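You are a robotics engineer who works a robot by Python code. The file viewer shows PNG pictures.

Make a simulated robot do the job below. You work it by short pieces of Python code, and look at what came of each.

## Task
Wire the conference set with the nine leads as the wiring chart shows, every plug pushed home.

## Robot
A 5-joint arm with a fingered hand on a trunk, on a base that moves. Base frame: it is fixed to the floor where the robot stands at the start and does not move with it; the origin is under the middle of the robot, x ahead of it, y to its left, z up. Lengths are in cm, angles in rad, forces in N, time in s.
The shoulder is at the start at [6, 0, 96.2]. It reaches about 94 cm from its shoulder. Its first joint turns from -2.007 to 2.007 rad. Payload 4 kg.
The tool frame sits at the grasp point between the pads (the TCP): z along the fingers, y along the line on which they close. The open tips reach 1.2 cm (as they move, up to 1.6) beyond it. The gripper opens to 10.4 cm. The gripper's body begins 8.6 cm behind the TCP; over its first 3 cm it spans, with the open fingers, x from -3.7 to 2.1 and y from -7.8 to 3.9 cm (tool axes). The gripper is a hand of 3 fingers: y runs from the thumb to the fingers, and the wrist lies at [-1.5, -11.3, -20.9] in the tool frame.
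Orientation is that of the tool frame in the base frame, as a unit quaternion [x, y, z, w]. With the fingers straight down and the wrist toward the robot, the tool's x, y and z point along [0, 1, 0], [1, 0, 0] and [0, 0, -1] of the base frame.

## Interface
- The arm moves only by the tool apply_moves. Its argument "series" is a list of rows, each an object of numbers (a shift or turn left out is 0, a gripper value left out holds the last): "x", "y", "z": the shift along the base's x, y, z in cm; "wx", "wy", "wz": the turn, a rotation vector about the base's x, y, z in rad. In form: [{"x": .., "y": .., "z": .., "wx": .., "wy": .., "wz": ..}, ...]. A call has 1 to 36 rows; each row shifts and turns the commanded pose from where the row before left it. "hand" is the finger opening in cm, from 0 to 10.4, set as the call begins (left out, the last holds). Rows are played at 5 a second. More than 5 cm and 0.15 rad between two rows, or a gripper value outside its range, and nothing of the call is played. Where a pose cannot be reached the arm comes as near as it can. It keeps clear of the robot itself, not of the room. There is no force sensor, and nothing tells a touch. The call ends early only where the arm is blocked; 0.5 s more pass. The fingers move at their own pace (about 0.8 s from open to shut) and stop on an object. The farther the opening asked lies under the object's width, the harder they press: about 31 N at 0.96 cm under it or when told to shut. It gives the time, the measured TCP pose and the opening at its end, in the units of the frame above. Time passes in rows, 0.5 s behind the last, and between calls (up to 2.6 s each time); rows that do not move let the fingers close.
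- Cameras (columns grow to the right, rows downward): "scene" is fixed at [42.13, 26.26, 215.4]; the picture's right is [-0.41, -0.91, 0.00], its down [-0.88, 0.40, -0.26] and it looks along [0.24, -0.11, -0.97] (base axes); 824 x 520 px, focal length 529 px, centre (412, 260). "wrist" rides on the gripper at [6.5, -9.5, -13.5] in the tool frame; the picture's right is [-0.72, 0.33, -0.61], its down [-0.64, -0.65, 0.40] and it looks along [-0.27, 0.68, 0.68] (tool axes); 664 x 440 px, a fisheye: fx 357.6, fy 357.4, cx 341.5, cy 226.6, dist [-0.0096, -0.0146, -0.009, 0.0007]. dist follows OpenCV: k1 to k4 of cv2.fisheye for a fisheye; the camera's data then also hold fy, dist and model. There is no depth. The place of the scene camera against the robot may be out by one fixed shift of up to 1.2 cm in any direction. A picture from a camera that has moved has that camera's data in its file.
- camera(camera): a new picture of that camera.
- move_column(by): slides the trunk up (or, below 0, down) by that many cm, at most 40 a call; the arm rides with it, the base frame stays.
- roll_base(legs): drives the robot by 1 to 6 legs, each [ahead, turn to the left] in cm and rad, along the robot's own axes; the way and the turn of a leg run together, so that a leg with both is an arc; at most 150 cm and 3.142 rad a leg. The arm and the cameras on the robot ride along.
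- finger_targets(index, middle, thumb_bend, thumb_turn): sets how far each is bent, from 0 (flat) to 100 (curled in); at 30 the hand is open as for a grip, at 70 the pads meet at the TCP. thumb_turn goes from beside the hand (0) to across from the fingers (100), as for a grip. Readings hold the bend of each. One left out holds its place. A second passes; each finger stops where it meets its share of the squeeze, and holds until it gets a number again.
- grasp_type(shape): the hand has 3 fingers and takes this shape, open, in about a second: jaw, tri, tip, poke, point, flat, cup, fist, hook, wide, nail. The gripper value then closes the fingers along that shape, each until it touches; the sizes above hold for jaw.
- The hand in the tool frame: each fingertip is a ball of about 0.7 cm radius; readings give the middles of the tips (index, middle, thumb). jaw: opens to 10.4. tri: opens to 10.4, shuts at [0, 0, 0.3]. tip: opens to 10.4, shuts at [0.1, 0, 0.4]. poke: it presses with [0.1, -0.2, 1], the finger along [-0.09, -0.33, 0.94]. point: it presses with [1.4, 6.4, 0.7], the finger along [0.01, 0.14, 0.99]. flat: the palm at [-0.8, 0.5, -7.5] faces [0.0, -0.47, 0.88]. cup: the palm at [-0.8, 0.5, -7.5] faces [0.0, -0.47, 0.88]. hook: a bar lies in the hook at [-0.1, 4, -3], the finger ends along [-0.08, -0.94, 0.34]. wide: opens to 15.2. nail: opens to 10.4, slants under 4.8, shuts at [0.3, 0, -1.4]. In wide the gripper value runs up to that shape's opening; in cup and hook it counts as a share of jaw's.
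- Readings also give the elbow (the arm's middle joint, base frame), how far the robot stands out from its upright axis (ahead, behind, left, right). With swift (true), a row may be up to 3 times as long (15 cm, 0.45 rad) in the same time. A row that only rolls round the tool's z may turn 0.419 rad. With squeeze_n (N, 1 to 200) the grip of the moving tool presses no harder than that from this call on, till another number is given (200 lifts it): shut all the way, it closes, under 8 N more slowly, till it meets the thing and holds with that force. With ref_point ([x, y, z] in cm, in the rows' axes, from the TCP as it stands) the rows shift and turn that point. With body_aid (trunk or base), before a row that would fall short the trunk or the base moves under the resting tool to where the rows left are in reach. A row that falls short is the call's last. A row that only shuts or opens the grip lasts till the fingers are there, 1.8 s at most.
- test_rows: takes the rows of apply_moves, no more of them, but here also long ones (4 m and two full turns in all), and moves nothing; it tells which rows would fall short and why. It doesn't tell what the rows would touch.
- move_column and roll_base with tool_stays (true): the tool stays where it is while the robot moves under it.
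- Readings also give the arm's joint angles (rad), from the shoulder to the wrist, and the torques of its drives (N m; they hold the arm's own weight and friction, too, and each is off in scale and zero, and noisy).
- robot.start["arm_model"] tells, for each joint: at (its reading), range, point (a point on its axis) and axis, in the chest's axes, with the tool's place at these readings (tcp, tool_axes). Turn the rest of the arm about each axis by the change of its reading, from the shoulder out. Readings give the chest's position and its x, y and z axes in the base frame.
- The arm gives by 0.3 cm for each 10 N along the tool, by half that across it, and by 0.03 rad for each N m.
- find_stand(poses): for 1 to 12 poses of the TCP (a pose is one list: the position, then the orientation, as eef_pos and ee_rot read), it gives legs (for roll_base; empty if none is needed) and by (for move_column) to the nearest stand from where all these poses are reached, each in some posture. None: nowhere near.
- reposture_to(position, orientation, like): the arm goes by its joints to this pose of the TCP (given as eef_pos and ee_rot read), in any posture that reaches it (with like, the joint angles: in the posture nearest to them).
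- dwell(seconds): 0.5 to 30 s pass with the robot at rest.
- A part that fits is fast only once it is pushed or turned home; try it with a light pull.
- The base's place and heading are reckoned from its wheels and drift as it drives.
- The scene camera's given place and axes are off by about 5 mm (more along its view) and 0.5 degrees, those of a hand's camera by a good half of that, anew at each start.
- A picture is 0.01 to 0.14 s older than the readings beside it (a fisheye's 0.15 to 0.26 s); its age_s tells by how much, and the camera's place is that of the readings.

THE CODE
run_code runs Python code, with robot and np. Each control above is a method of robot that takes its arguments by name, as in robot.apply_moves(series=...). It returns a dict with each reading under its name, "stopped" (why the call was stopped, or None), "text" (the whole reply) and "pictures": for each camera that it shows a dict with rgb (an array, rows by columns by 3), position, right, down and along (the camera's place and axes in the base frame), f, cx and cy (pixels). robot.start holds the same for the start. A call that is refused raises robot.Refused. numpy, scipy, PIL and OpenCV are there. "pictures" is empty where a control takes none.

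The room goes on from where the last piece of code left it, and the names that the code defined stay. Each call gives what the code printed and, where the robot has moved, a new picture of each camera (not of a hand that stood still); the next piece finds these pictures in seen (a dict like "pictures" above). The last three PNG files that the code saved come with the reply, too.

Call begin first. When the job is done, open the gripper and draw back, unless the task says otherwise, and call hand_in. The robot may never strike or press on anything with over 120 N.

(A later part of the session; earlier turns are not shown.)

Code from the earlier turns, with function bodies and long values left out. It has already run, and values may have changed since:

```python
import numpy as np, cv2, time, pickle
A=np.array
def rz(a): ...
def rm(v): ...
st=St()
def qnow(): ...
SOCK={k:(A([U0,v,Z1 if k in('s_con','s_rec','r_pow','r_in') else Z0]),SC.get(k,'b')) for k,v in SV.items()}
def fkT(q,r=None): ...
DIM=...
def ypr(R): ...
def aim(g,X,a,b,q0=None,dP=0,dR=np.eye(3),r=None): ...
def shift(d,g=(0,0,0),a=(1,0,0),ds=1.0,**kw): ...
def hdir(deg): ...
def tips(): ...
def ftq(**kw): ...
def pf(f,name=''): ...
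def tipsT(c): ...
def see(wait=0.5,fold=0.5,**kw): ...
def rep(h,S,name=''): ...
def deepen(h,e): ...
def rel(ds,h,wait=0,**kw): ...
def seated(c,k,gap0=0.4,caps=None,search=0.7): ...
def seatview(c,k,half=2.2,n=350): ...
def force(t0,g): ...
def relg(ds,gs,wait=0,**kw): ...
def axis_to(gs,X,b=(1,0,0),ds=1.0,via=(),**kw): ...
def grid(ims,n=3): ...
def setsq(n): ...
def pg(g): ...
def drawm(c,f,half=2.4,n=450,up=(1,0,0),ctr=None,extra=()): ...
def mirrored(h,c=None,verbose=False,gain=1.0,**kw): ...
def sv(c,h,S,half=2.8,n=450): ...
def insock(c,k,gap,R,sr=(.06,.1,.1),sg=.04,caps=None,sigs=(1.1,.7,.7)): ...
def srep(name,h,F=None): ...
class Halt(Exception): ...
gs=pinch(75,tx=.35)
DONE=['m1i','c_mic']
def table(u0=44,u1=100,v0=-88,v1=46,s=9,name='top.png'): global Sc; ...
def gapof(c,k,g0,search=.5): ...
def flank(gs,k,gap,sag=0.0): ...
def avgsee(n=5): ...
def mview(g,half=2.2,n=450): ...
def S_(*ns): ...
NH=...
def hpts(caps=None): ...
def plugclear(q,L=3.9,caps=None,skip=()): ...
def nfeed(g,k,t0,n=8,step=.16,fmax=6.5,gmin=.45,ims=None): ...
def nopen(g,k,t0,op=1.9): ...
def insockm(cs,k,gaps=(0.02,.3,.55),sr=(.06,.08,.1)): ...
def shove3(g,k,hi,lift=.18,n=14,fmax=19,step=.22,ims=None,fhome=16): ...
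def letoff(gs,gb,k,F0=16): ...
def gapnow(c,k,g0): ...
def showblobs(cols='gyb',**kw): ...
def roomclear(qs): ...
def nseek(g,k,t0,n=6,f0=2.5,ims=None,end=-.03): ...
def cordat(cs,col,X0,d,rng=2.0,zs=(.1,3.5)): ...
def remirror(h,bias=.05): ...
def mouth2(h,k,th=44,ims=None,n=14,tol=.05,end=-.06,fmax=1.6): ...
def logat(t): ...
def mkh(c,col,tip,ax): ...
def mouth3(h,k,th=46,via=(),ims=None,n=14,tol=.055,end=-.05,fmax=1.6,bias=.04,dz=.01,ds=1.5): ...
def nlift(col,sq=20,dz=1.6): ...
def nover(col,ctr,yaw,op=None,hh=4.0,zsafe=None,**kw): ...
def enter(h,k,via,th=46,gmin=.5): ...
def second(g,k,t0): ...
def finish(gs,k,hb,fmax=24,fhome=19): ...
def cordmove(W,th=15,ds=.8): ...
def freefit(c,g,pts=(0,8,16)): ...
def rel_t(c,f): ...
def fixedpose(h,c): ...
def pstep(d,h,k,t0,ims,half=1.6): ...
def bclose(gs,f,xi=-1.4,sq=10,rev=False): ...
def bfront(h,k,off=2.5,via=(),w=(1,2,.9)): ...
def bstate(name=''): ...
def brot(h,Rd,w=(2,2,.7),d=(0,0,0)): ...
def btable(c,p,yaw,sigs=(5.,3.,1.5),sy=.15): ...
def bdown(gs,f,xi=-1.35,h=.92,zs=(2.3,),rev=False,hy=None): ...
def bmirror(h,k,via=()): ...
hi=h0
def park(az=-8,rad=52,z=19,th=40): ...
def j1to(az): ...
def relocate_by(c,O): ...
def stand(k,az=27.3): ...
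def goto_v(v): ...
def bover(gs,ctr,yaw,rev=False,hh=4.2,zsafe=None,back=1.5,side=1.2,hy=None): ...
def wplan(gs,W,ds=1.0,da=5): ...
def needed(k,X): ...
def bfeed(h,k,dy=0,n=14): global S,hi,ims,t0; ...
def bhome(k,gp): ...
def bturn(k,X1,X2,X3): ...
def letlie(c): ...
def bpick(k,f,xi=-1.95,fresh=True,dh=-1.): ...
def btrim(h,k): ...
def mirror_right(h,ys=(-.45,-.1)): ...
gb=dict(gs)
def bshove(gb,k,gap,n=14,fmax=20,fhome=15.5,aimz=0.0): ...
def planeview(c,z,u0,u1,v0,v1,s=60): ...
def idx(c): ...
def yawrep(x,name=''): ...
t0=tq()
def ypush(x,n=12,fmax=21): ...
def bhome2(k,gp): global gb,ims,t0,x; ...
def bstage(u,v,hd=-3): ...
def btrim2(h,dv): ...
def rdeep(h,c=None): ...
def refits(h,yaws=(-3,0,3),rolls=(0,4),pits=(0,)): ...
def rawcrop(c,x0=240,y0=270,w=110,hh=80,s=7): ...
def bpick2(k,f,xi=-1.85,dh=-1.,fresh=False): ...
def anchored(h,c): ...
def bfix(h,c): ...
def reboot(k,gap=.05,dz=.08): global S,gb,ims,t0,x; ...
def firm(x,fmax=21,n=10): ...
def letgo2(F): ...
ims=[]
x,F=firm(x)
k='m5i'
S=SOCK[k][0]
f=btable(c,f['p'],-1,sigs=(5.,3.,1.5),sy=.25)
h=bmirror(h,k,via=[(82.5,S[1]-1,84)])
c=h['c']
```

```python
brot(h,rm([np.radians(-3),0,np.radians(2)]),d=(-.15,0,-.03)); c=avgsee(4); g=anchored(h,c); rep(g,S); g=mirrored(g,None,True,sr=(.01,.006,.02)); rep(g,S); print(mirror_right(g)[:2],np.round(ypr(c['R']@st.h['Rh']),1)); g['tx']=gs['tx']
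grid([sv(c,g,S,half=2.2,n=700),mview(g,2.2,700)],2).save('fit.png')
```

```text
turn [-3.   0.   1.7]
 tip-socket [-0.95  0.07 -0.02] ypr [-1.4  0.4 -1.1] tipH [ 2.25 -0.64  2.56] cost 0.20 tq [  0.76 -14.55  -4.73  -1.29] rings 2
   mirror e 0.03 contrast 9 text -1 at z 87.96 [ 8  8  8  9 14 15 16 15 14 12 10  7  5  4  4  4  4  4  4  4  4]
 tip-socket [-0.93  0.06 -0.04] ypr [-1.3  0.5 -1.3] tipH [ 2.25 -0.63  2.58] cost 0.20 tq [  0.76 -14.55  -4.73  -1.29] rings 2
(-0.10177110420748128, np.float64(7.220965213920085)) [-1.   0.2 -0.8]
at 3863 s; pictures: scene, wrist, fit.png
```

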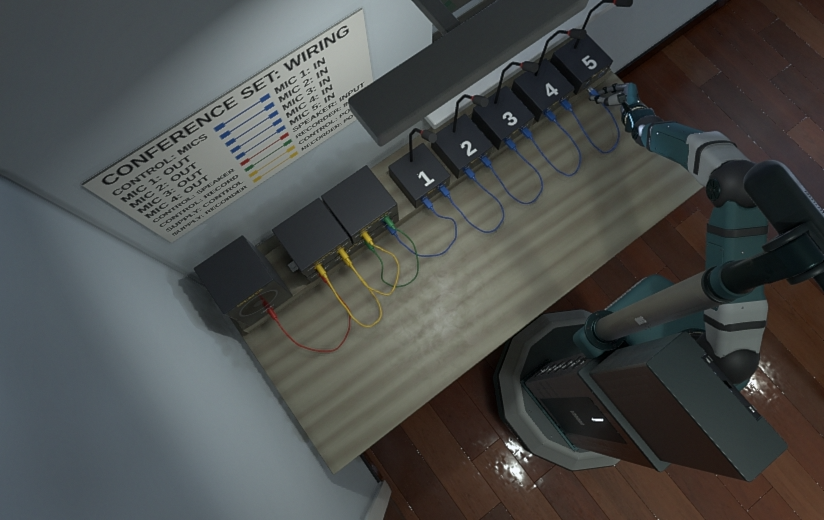

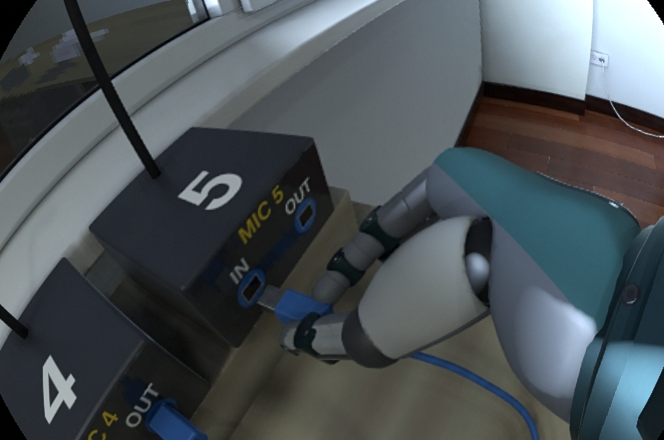

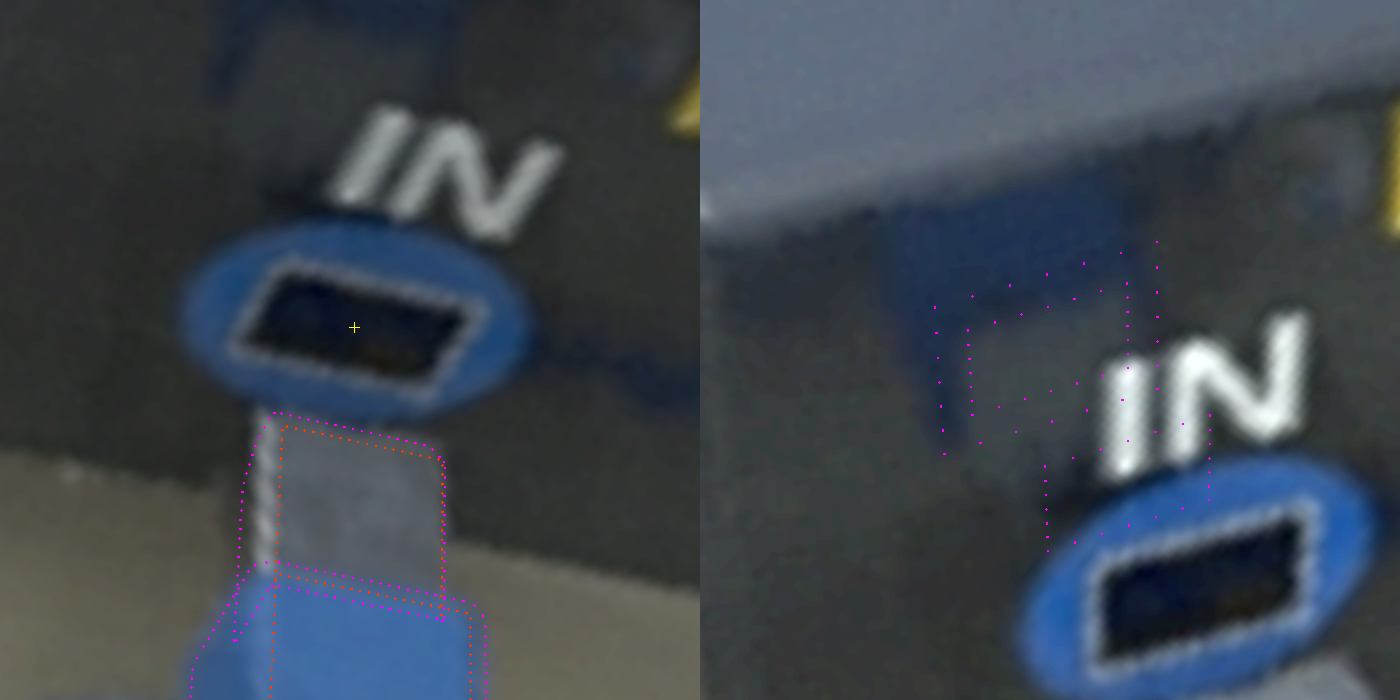

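```python
h=bfix(deepen(g,-.035),c); gp=bfeed(h,k,dy=-.035)
```

```text
tip-S [-0.6  -0.01  0.1 ] shift in hand [ 0.03 -0.01  0.03] width 1.0 F [ 0.  0. -0.] cost 0.19
  tip-S [-0.38 -0.   -0.13] shift in hand [-0.03  0.   -0.02] width 1.0 F [-0.6  0.3  0.3] cost 0.19
  tip-S [-0.09  0.01  0.  ] shift in hand [-0.01  0.   -0.01] width 1.0 F [-0.7  0.5  0.6] cost 0.23
  tip-S [ 0.03  0.03 -0.  ] shift in hand [ 0.02 -0.03  0.03] width 1.0 F [-0.4  0.4  0.4] cost 0.25
  tip-S [ 0.15 -0.04 -0.  ] shift in hand [-0.02  0.01 -0.01] width 1.0 F [0.3 0.2 0.4] cost 0.19
start gap 1.17 F [0.2 0.3 0.4] fingers on body -1.76 w 1.0
push gap 1.08 F [1.  0.6 0.4] fingers on body -1.72 w 1.0
push gap 1.00 F [3.  1.  0.2] fingers on body -1.65 w 0.99
push gap 0.83 F [2.2 0.6 0.2] fingers on body -1.68 w 1.0
push gap 0.72 F [3.5 0.9 0. ] fingers on body -1.69 w 0.99
push gap 0.73 F [ 4.8  1.1 -0.2] fingers on body -1.64 w 0.99
push gap 0.61 F [ 6.6  1.5 -0.3] fingers on body -1.68 w 0.99
push gap 0.60 F [ 6.9  0.8 -0.4] fingers on body -1.60 w 0.99
push gap 0.54 F [ 7.2  1.3 -0.2] fingers on body -1.50 w 0.99
push gap 0.55 F [ 7.   0.7 -0.4] fingers on body -1.42 w 1.0
at 3879 s; pictures: scene, wrist, push.png
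```

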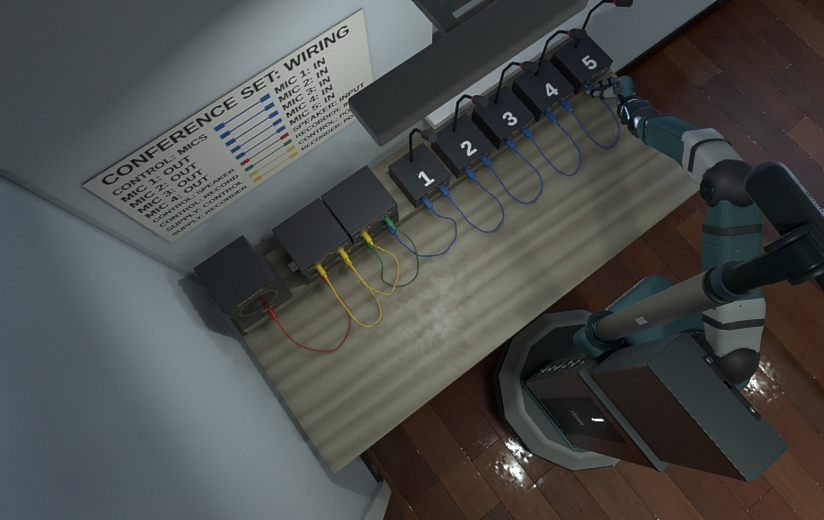

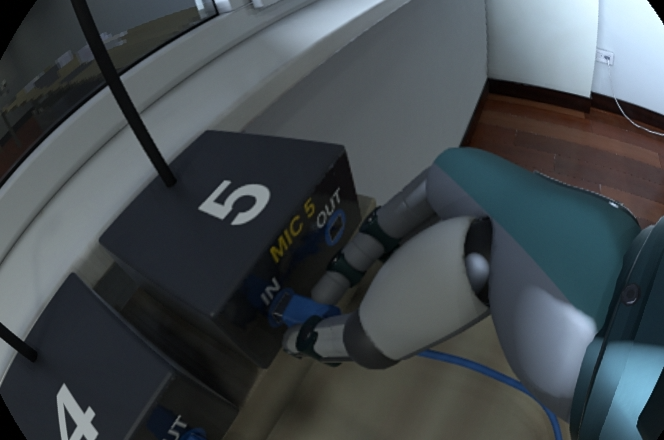

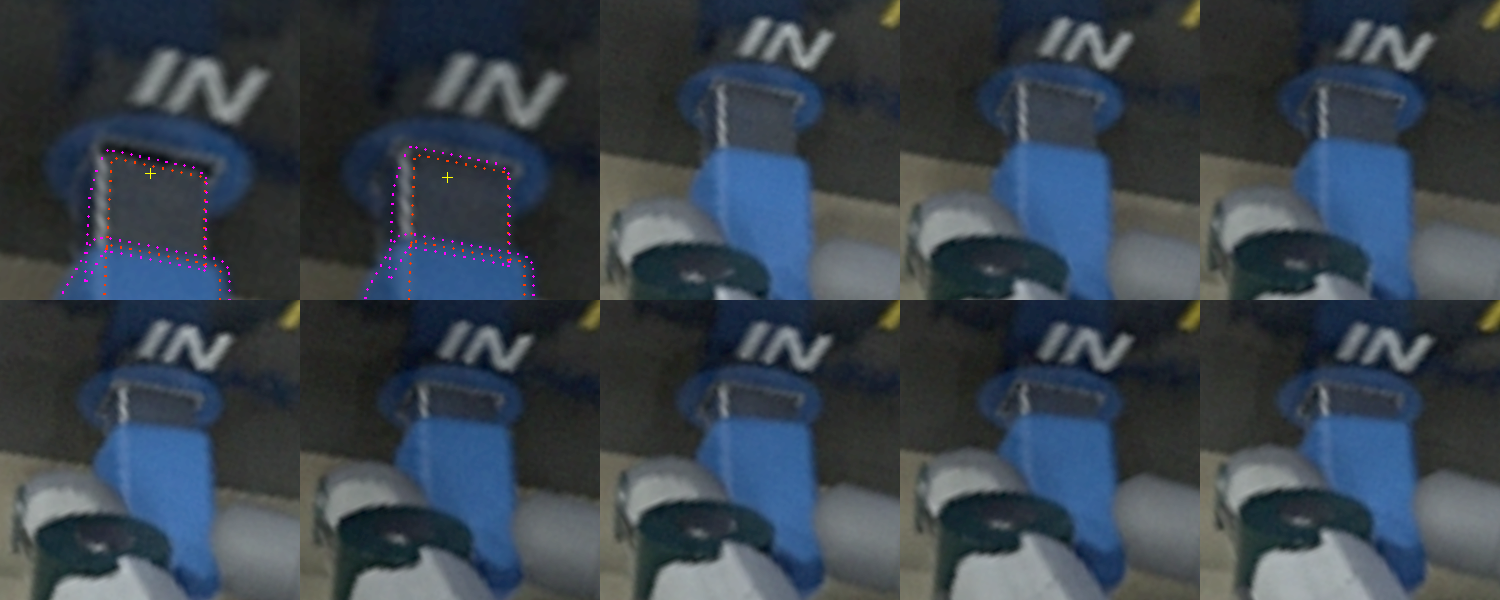

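```python
def bhome3(k,gp):
    global gb,t0,ims,x
    rel([[-.1,0,0]],hi); gb,gap=flank(gs,k,gp); c=see(); t0=tq(); ims=[]
    x=min([insock(c,k,g0,rz(y0),sr=(.04,.04,.08)) for g0 in (gap,gap+.1) for y0 in (0,.07)],key=lambda x:x['med']); srep('pinched',x)
    for j in range(6):
        yw=ypr(x['R'])[0]
        if -1.8<yw<.5: break
        relg([[0,np.clip((yw+.5)*.06,-.15,.2),0]],gb); c,x=yawrep(x,'side')
    x,gap,F=ypush(x); grid(ims[-6:],3).save('push.png')
    if gap>.16: raise Halt('not home')
    if F[0]<19:
        relg([[.12,0,.02]],gb); c,x=yawrep(x,'last'); F=force(t0,gb['g'])
    return letgo2(F)
hv=bhome3(k,gp)
```

```text
free gap 0.62 ypr [-3.1  0.5  1.3] cost 0.13 I,T [[-3.71, -2.08, 0.32], [-3.93, 1.45, 0.08]] 
  boot span 1.61
pinched gap 0.68 ypr [ 3.2  2.7 -0.5] cost 0.16 I,T [[-3.78, -0.74, 0.18], [-3.47, 0.92, -0.19]] 
side mid [-4.18 -0.07 -0.2 ] span 1.67 F [-0.4  1.5  0.9] gap 0.67 ypr [ 2.7  3.5 -0.4] cost 0.16
side mid [-4.19  0.11 -0.2 ] span 1.67 F [-1.2  1.9  0.6] gap 0.65 ypr [ 0.8  4.1 -0.4] cost 0.16
side mid [-4.22  0.19 -0.23] span 1.67 F [-1.1  1.8  0.5] gap 0.66 ypr [-0.4  4.1 -0.2] cost 0.15
push e0.75 mid [-4.07  0.24 -0.13] span 1.59 F [2.4 2.4 0.9] gap 0.65 ypr [-0.6  3.1 -0.6] cost 0.16
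push e0.71 mid [-3.98  0.24 -0.22] span 1.59 F [5.3 3.3 0.6] gap 0.56 ypr [-0.6  5.  -0.4] cost 0.15
push e0.70 mid [-3.98  0.23 -0.22] span 1.49 F [8.7 3.3 0.4] gap 0.57 ypr [-1.1  4.8 -0.4] cost 0.16
push e0.69 mid [-3.82  0.29 -0.33] span 1.68 F [12.2  4.7  0. ] gap 0.57 ypr [-2.   5.3 -0.4] cost 0.15
push e0.69 mid [-3.8   0.3  -0.32] span 1.68 F [15.   5.2 -0.2] gap 0.58 ypr [-2.3  4.9 -0.2] cost 0.16
push e0.53 mid [-3.66  0.26 -0.27] span 1.68 F [17.5  4.3 -0.9] gap 0.40 ypr [-1.4  5.  -0.1] cost 0.14
Traceback (most recent call last):
  File "code557", line 14, in <module>
    hv=bhome3(k,gp)
  File "code557", line 10, in bhome3
    if gap>.16: raise Halt('not home')
                ^^^^^^^^^^^^^^^^^^^^^^
Halt: not home
at 3901 s; pictures: scene, wrist, push.png
```

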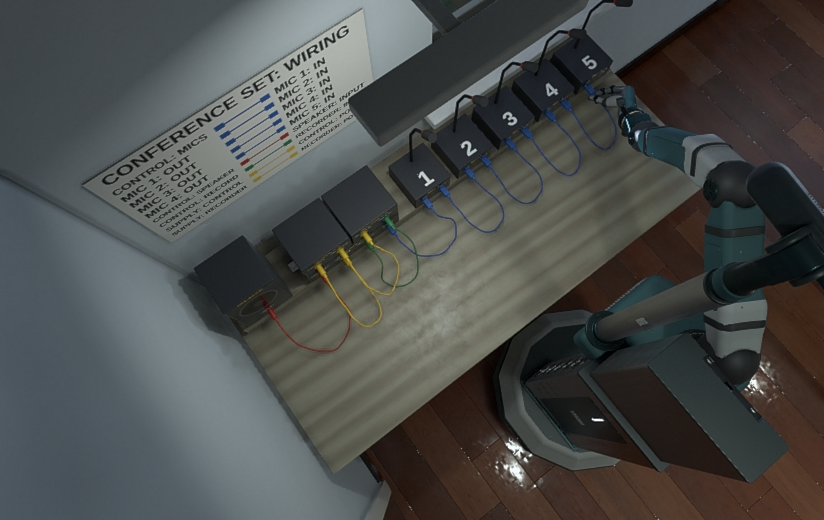

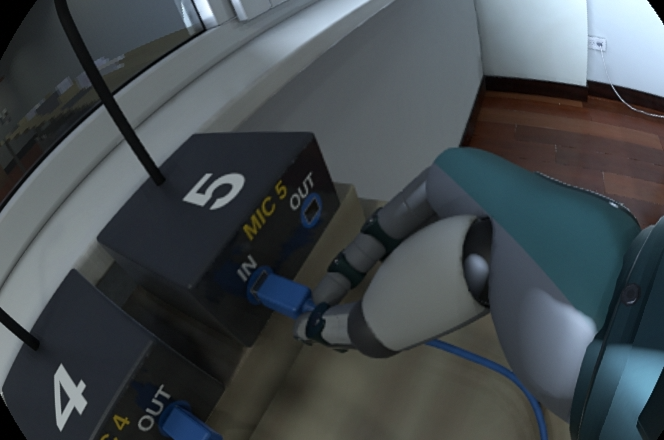

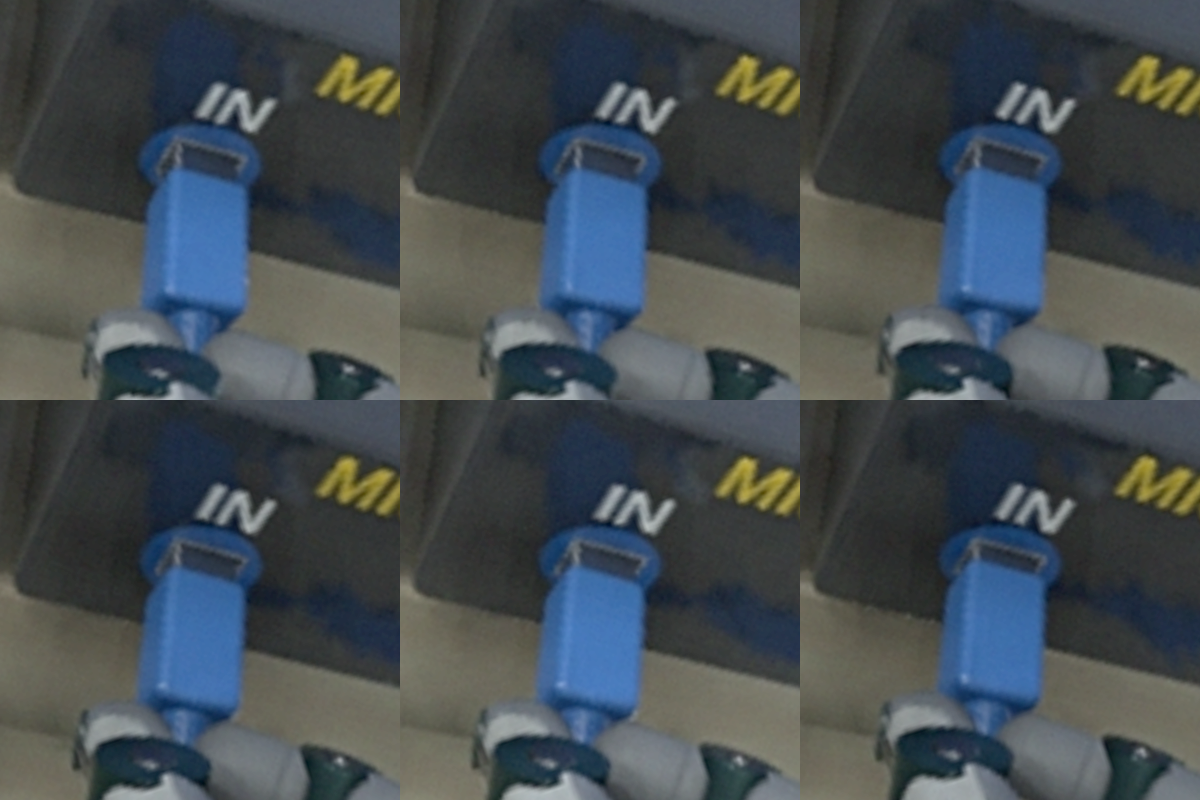

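```python
ims=[]; relg([[-.3,-.05,.05]],gb); c,x=yawrep(x,'ease'); relg([[-.25,-.05,.1]],gb); c,x=yawrep(x,'ease')
for j in range(3):
    mz=(tipsT(c)[[0,2]].mean(0)-S)[2]
    if mz>-.03: break
    relg([[0,np.clip(ypr(x['R'])[0]*.04,-.06,.06),min(.15,-mz+.04)]],gb); c,x=yawrep(x,'raise')
grid(ims[-6:],3).save('push.png')
```

```text
ease mid [-3.69  0.26 -0.24] span 1.68 F [11.8  2.3 -0.6] gap 0.39 ypr [-1.4  4.7 -0.3] cost 0.15
ease mid [-3.7   0.16 -0.2 ] span 1.68 F [ 4.8  0.6 -0.1] gap 0.39 ypr [-0.   3.4 -0.7] cost 0.15
raise mid [-3.76 -0.07 -0.13] span 1.42 F [2.3 0.9 1.4] gap 0.39 ypr [ 2.5  1.5 -0.6] cost 0.15
raise mid [-3.81  0.04  0.  ] span 1.42 F [2.6 1.7 1.5] gap 0.42 ypr [ 1.6  0.7 -0.4] cost 0.17
at 3906 s; pictures: scene, wrist, push.png
```

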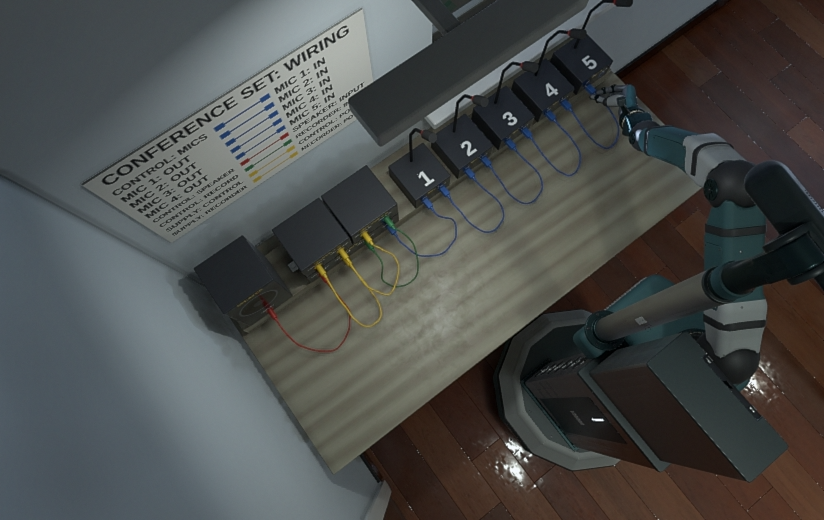

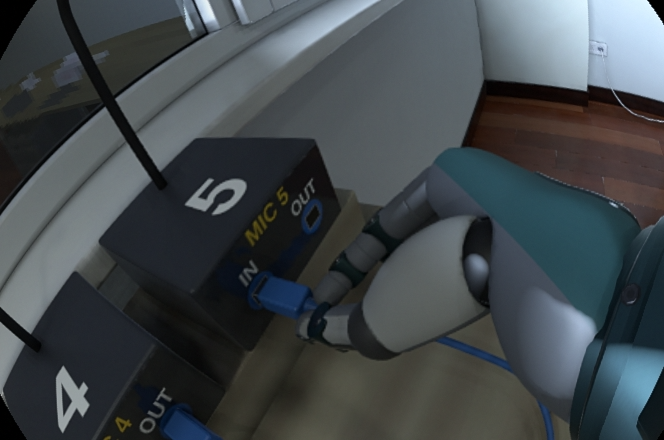

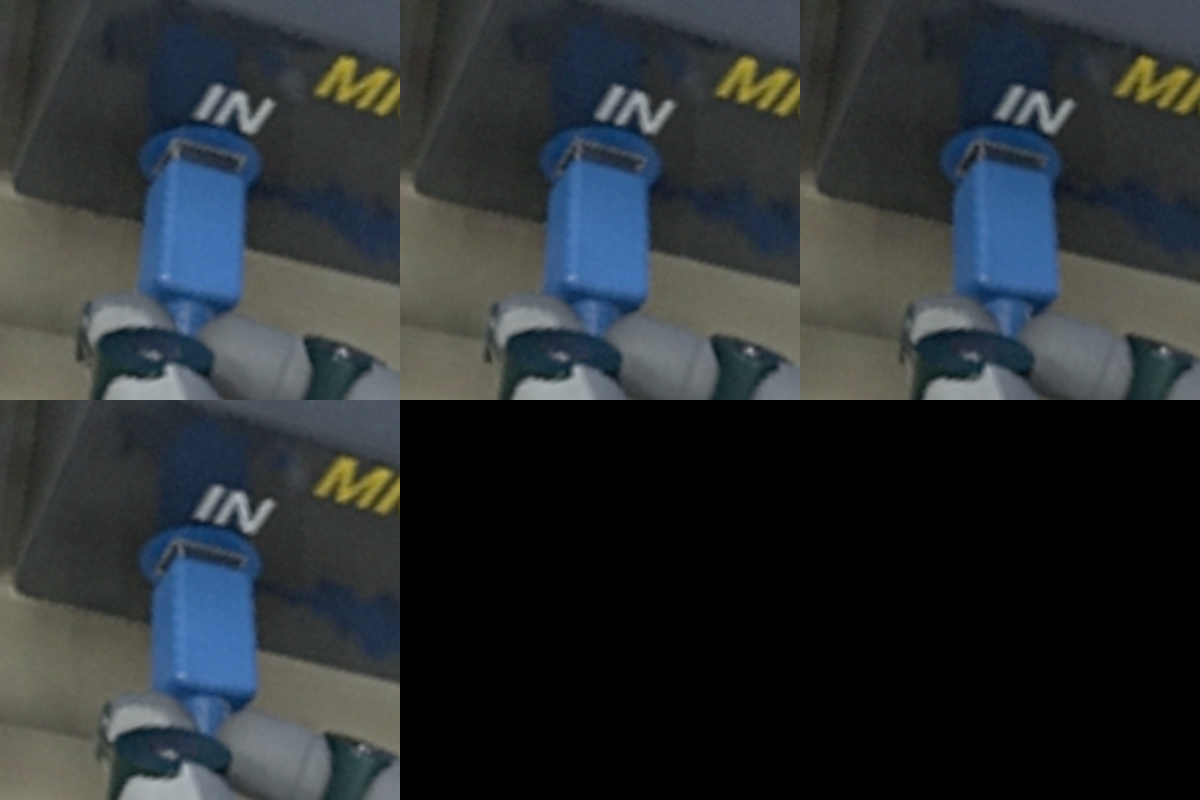

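```python
def ypush(x,n=12,fmax=21):
    F=np.zeros(3)
    for j in range(n):
        yw,pt=ypr(x['R'])[:2]; relg([[.2 if F[0]<12 else .14,np.clip((yw+.1)*.035,-.08,.1),np.clip((pt-1)*.02,-.04,.06)]],gb)
        c=see(); gp=gapof(c,k,x['gap']-.05,.45); x['gap']=gp-.05; c,x=yawrep(x,'push e%.2f'%gp); F=force(t0,gb['g'])
        if F[0]>fmax or (gp<.1 and F[0]>18) or (gp>.25 and F[0]>18): break
    return x,gp,F
ims=[]; x,gap,F=ypush(x); grid(ims[-6:],3).save('push.png')
if gap<.1: hv=letgo2(F)
```

```text
push e0.39 mid [-3.79  0.12  0.06] span 1.76 F [7.1 1.9 1.1] gap 0.39 ypr [ 0.7 -0.7 -0.3] cost 0.15
push e0.17 mid [-3.45  0.06 -0.04] span 1.76 F [5.3 1.6 1.1] gap -0.00 ypr [1.9 1.6 0.5] cost 0.14
push e0.07 mid [-3.37  0.14 -0.01] span 1.76 F [7.5 2.6 1.4] gap -0.10 ypr [1.6 2.4 0.7] cost 0.15
push e0.06 mid [-3.33  0.11  0.07] span 1.56 F [11.8  3.3  1.2] gap -0.08 ypr [1.4 2.8 0.1] cost 0.15
push e0.05 mid [-3.4   0.15  0.13] span 1.61 F [16.9  5.5  1.6] gap -0.09 ypr [1.  2.3 0.5] cost 0.14
push e0.05 mid [-3.38  0.13  0.11] span 1.64 F [19.5  4.3  2. ] gap -0.13 ypr [2.  2.7 0.4] cost 0.14
eased [12.4  3.   2.1] e 0.05
m5i edge [-0.28 12.33]
home? m5i gap -0.08 ypr [ 0.5 -0.2  0.7] cost 0.11 I,T [[-6.41, -0.97, 5.28], [-6.46, 3.29, 5.36]]
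at 3919 s; pictures: scene, wrist, push.png, home.png
```

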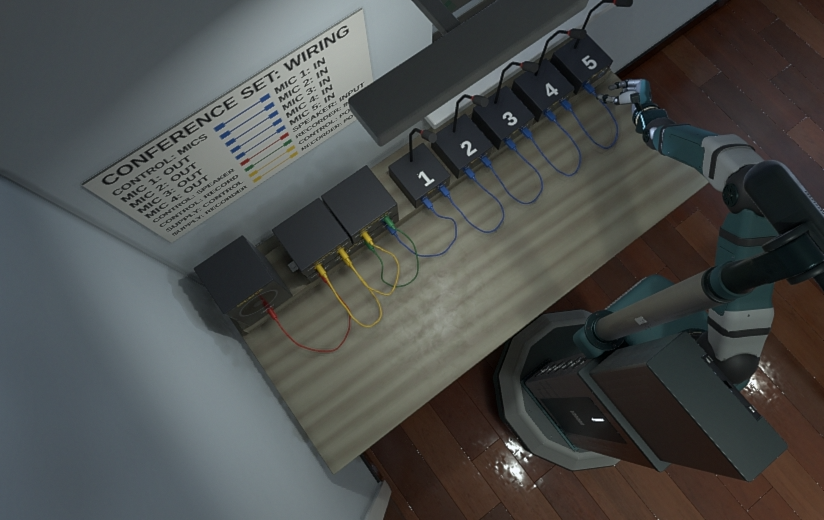

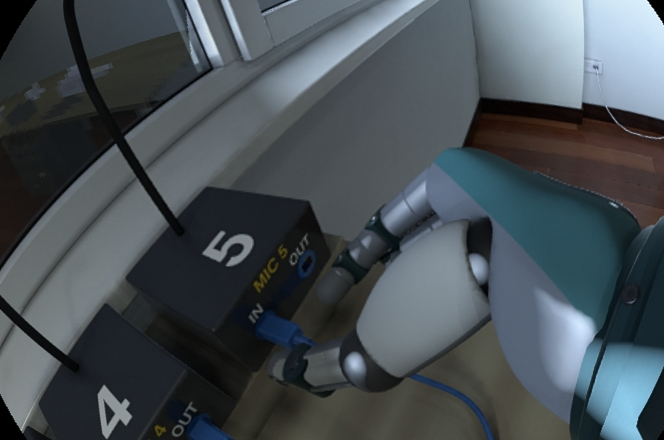

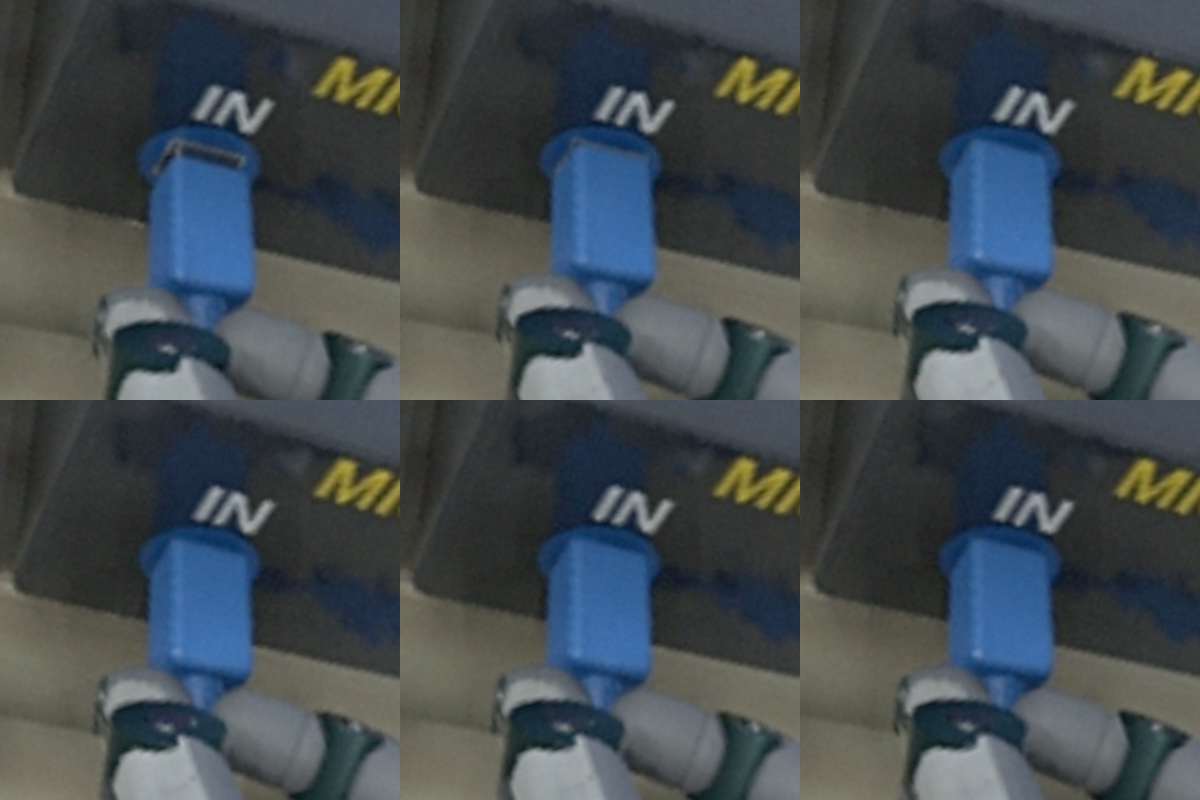

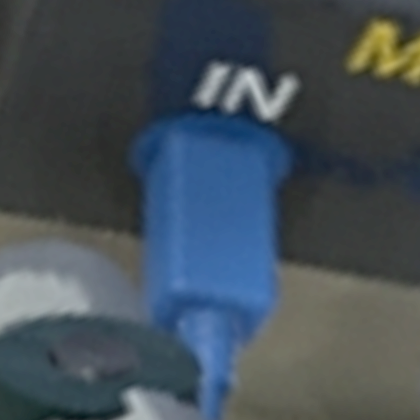

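```python
DONE.append(k); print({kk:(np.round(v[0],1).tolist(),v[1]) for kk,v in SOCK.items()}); S_('gapnow','insockm','edgegap')
REP={}
def survey(keys,X):
    axis_to(gs,A(X,float),ds=2.); c=avgsee(4); print('view',X,'rings',len(c['rings']),'cam',np.round(c['position'],1)); ims=[]
    for kk in keys:
        if SOCK[kk][1]=='b':
            e=seated(c,kk,.1,search=.17); x=insock(c,kk,0.02,np.eye(3),sr=(.02,.02,.05)); print('  ',kk,'edge %.2f (%.0f)'%e,'fit %.2f'%x['gap'],np.round(ypr(x['R']),1),'cost %.2f'%x['med']); REP[kk]=(e[0],x['gap'])
        else:
            e=seated(c,kk,.05,search=.35); print('  ',kk,'edge %.2f (%.0f)'%e); REP[kk]=(e[0],)
        ims.append(seatview(c,kk,2.8,400))
    return ims
IM=survey(['m5i','m4o'],(80.5,-72.5,90.5)); IM+=survey(['m4o','m4i'],(80.5,-64,90.5)); grid(IM,4).save('a.png')
```

```text
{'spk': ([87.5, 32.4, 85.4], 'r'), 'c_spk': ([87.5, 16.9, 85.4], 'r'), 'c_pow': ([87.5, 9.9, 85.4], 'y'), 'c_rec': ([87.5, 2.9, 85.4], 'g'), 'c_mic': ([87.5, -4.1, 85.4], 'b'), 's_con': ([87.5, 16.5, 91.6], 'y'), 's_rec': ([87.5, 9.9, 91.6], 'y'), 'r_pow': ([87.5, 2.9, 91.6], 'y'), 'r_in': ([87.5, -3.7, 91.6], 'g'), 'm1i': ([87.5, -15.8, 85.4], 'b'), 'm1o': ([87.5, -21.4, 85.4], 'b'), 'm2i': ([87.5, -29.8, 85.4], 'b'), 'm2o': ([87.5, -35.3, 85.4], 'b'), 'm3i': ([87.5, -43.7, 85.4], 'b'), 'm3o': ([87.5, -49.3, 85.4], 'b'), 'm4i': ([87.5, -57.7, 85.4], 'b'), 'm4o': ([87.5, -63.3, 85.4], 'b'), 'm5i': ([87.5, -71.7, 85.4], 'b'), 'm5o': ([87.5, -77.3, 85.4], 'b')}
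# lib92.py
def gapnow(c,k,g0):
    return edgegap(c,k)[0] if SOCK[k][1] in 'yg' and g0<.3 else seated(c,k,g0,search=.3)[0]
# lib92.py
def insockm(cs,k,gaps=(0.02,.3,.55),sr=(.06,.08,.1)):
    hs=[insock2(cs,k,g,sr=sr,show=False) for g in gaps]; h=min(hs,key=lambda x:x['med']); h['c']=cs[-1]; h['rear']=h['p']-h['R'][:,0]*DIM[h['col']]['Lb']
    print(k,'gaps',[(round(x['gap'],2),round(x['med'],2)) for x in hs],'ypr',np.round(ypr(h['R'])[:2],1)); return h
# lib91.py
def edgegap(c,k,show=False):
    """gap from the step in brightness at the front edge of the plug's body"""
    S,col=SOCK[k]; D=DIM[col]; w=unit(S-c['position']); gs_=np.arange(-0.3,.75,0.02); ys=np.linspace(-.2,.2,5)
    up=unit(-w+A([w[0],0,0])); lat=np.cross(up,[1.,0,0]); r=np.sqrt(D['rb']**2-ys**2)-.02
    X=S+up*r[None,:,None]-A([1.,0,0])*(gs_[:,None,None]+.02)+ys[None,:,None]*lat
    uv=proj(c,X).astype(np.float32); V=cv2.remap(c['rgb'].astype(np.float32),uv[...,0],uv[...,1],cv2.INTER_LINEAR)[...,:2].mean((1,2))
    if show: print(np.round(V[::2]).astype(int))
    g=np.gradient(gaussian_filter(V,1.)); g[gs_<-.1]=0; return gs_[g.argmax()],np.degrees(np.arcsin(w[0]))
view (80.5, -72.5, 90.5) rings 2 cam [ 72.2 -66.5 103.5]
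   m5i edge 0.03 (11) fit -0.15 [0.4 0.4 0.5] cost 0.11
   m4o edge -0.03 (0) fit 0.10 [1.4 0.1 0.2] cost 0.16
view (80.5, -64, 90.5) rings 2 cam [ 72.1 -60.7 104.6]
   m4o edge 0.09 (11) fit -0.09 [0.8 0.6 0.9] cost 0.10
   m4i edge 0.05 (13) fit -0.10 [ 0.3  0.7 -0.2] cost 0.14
at 3922 s; pictures: scene, wrist, a.png
```

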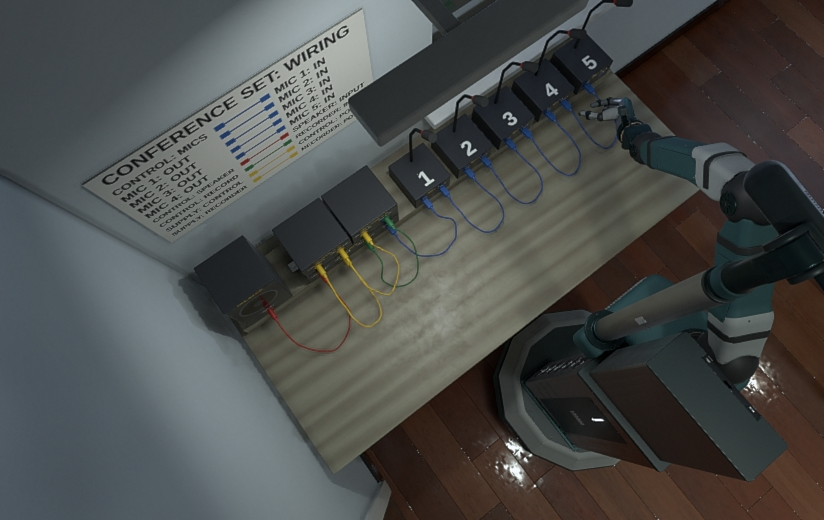

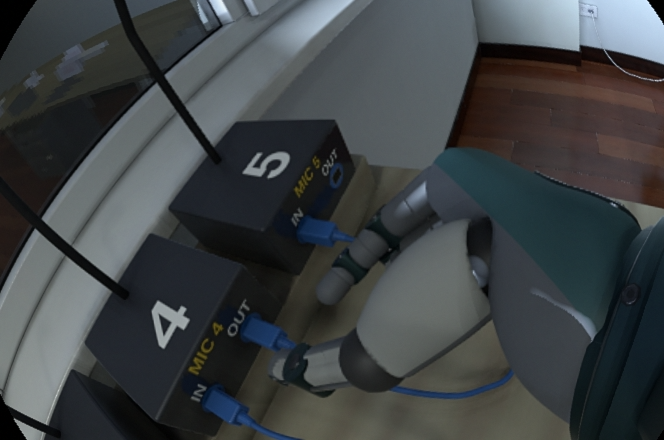

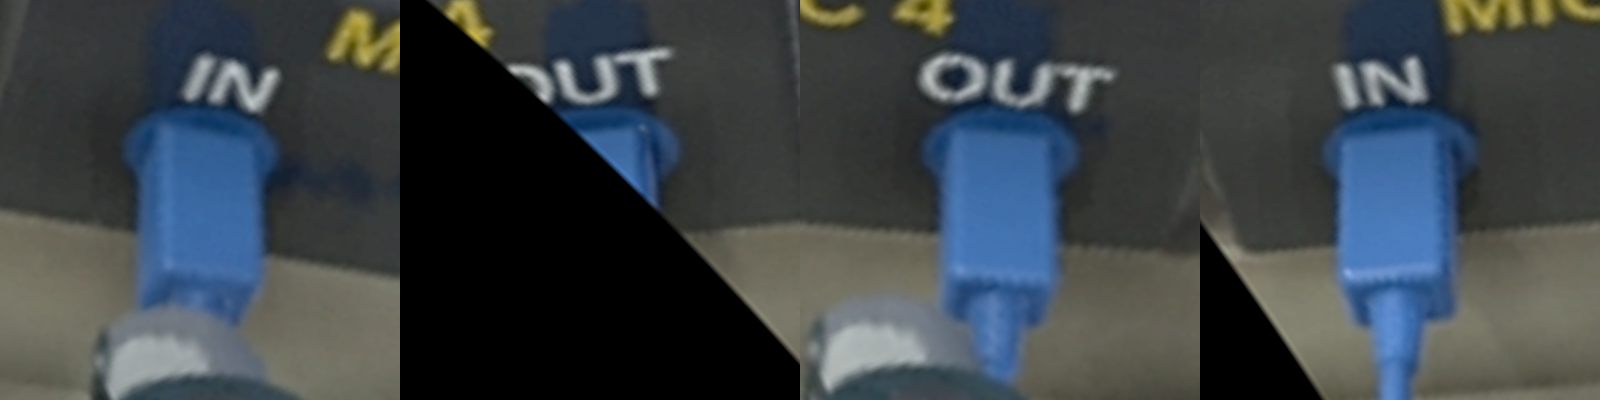

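```python
park(az=-15); c=goto_v(-16)
axis_to(gs,A([76,-49,93.]),ds=2.5); IM=survey(['m3o','m3i'],(80.5,-49.8,90.5)); IM+=survey(['m2o','m2i'],(80.5,-36,90.5))
park(az=-18); c=goto_v(6.5); axis_to(gs,A([76,-24,93.]),ds=2.5); IM+=survey(['m1o','m1i'],(80.5,-21.5,90.5)); grid(IM,3).save('a.png')
```

```text
rows 7 zmin 89.0 umax 79.4 vmax -46.4 14.4
relocate 4 rings: shift [-0.056 -0.187] turn deg -0.03 dz 0.06 rms 0.08
relocate 5 rings: shift [-0.012 -0.047] turn deg 0.01 dz 0.06 rms 0.09
base [ 17.1 -10.2] -88.3 J1 [ 17.4 -16.2 106.2]
view (80.5, -49.8, 90.5) rings 2 cam [ 72.3 -44.1 103.6]
   m3o edge 0.05 (16) fit -0.08 [ 0.5  0.5 -0.6] cost 0.15
   m3i edge 0.03 (17) fit -0.07 [ 0.7  0.8 -1.7] cost 0.16
view (80.5, -36, 90.5) rings 2 cam [ 72.1 -34.4 104.8]
   m2o edge 0.07 (17) fit -0.05 [ 0.5  0.5 -0.2] cost 0.17
   m2i edge 0.03 (19) fit -0.07 [ 0.9  0.2 -1.3] cost 0.19
rows 6 zmin 88.7 umax 79.6 vmax -26.2 13.7
relocate 6 rings: shift [-0.148 -0.162] turn deg 0.04 dz 0.08 rms 0.09
relocate 5 rings: shift [-0.005  0.097] turn deg -0.07 dz 0.06 rms 0.04
base [17.3 12.4] -91.1 J1 [ 17.5   6.3 106.1]
view (80.5, -21.5, 90.5) rings 2 cam [ 72.2 -17.6 104.3]
   m1o edge 0.07 (20) fit -0.03 [-0.3  0.5  0.1] cost 0.17
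   m1i edge 0.13 (25) fit 0.01 [ 1.5  1.3 -1.1] cost 0.18
at 3944 s; pictures: scene, wrist, a.png
```

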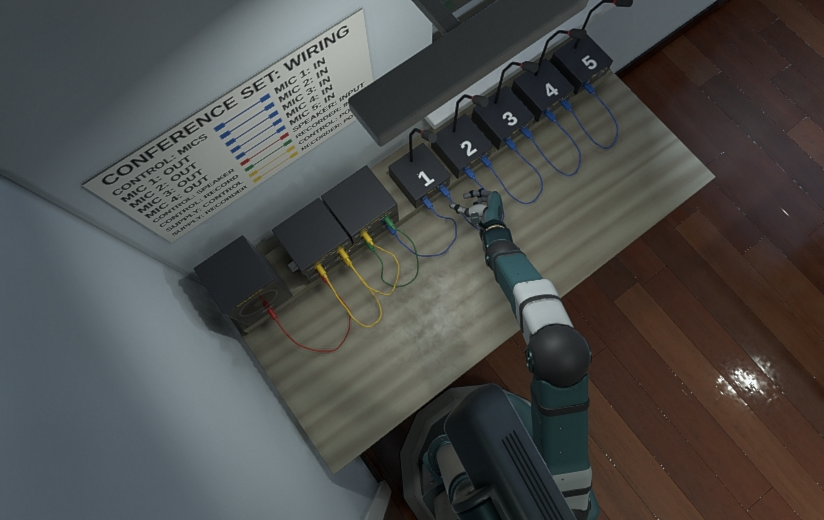

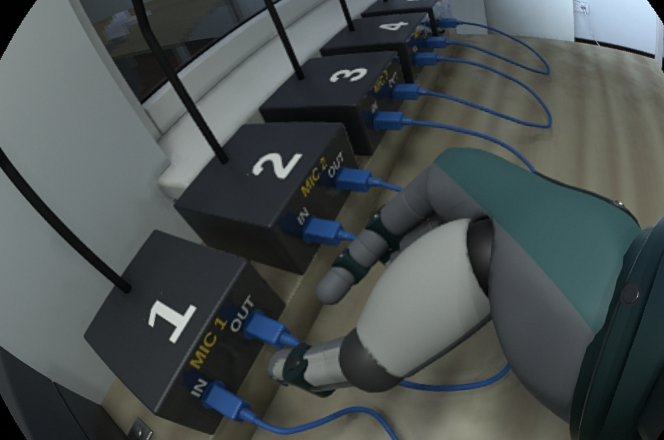

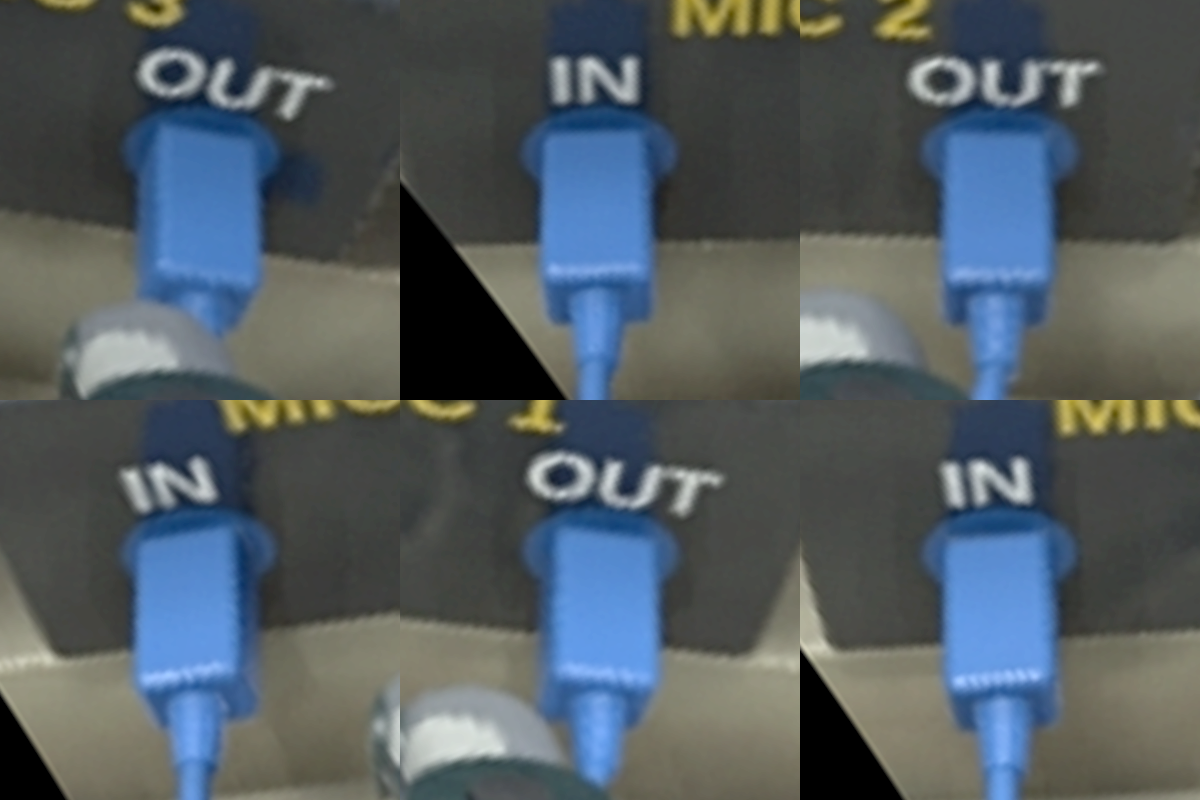

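```python
print(NH); k='m1i'; S=SOCK[k][0]; table(60,92,-40,45,s=14)
def segd(X,r,pts):
    m=99
    for a,b in zip(pts[:-1],pts[1:]):
        a=A(a,float); b=A(b,float); t=np.clip((X-a)@(b-a)/((b-a)@(b-a)),0,1); m=min(m,(np.linalg.norm(X-a-t[:,None]*(b-a),axis=1)-r).min())
    return m
T=tips(); g=dict(gs); g['g']=gb['g']
for yaw in (0,10,20,30):
    for pit in (0,-10,-20):
        b=hdir(yaw)*np.cos(np.radians(pit))+A([0,0,np.sin(np.radians(pit))]); q1,e=aim(g['g'],S-[3.45,0,0],g['d'],b,qnow()); P,R=fkT(q1); H=hpts(); X=P+H[:,:3]@R.T
        print(yaw,pit,'e %.2f'%e,'tilt %.0f'%np.degrees(np.arcsin((R@g['y'])[2])),plugclear(q1,skip=(k,)),'cord %.2f'%(segd(X,H[:,3],[(83.8,-21.4,85.4),(79,-21.4,84.3),(74,-21.6,82)])-.2),'room',roomclear([q1]))
```

```text
[((0.4, 0.85, -1.3), (0.3, 2.6, -1.9), 0.85), ((0.3, 2.6, -1.9), (0.3, 3.7, -4.2), 1.0), ((0.3, 3.7, -4.2), (0.5, 2.6, -8.3), 1.25), ((-0.73, 2.38, -2.88), (-1.2, 3.2, -5.0), 1.0), ((0.3, -1.4, -1.45), (0.2, -3.0, -2.0), 0.95), ((0.2, -3.0, -2.0), (0, -3.7, -4.6), 1.1), ((0, -3.5, -4.8), (-0.6, -2.5, -8.5), 1.9)]
0 0 e 0.00 tilt -11 ((-0.16, 'm1o'), 'panel 3.33') cord -0.35 room 6.9
0 -10 e 0.00 tilt -15 ((-0.11, 'm1o'), 'panel 3.33') cord -0.38 room 6.4
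0 -20 e 0.00 tilt -19 ((0.01, 'm1o'), 'panel 3.37') cord -0.43 room 5.9
10 0 e 0.00 tilt 6 ((0.07, 'm1o'), 'panel 2.75') cord 0.44 room 6.0
10 -10 e 0.00 tilt -1 ((-0.24, 'm1o'), 'panel 2.64') cord 0.25 room 5.0
10 -20 e 0.00 tilt -10 ((-0.64, 'm1o'), 'panel 2.73') cord -0.14 room 4.2
20 0 e 0.00 tilt 37 ((1.72, 'm1o'), 'panel 2.40') cord 2.22 room 7.0
20 -10 e 0.00 tilt 24 ((1.15, 'm1o'), 'panel 1.85') cord 1.65 room 5.4
20 -20 e 0.00 tilt 6 ((0.33, 'm1o'), 'panel 1.68') cord 0.82 room 3.5
30 0 e 2.41 tilt 57 ((3.44, 'm1o'), 'panel 2.44') cord 3.95 room 7.7
30 -10 e 2.10 tilt 45 ((3.06, 'm1o'), 'panel 1.59') cord 3.53 room 6.3
30 -20 e 1.22 tilt 32 ((2.47, 'm1o'), 'panel 0.96') cord 2.98 room 5.0
at 3944 s; pictures: top.png
```

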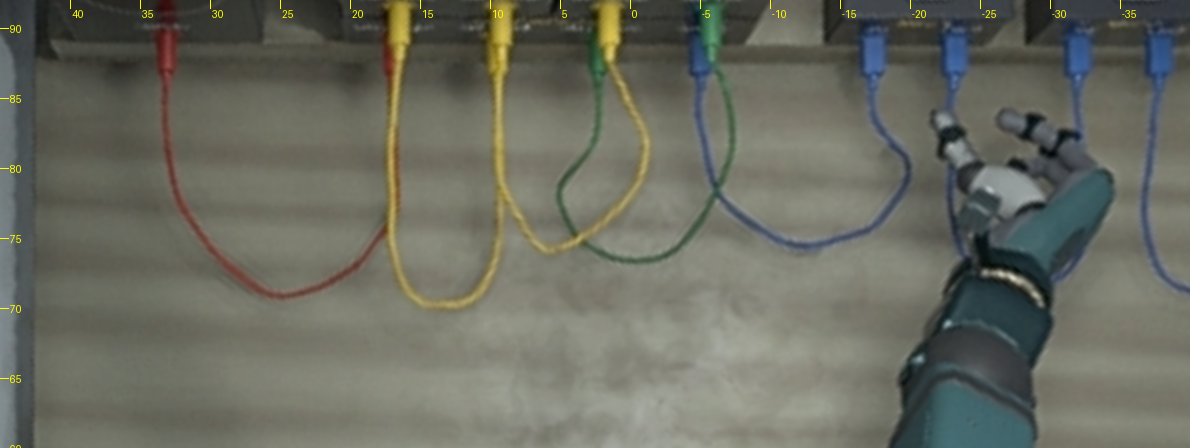

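```python
b17=hdir(17); L=DIM['b']['Lb']; g=dict(gs); setsq(200); ftq(index=gs['i'],middle=100,thumb_turn=gs['turn'],thumb_bend=gs['tb']-7); T=tips(); g['g']=T[0].copy()
It=S+A([-3.75,-1.15,.55]); q1,e=aim(g['g'],It,g['d'],b17,qnow()); P,R=fkT(q1); print(e,'cam',np.round(P+R@A([6.5,-9.5,-13.5]),1),'wrist',np.round(P+R@A([-1.5,-11.3,-20.9]),1),'tips',np.round(P+T@R.T-S,2).tolist(),'y',np.round(R@g['y'],2),'z',np.round(R@g['z'],2),plugclear(q1,skip=(k,)),roomclear([q1]))
if e>.05 or plugclear(q1,skip=(k,))[0][0]<.5: raise Halt('pose')
axis_to(g,It+A([-1.5,0,4.5]),b=b17,ds=1.2); c=see(); axis_to(g,It+A([-.5,0,2.0]),b=b17,ds=.8); c=see(); print(np.round(tipsT(c)-S,2),len(c['rings'])); seatview(c,k,5,600).save('a.png')
```

```text
0.00046362975818281527 cam [72.5 -8.7 95.8] wrist [ 62.3 -12.4  93.9] tips [[-3.75, -1.15, 0.55], [-8.81, -2.5, 2.7], [-4.72, 1.89, -0.85]] y [ 0.26 -0.86  0.43] z [ 0.13 -0.42 -0.9 ] ((0.83, 'm1o'), 'panel 2.74') 6.7
[[-4.29 -1.04  2.54]
 [-9.36 -2.39  4.7 ]
 [-5.26  1.99  1.13]] 0
at 3949 s; pictures: scene, wrist, a.png
```

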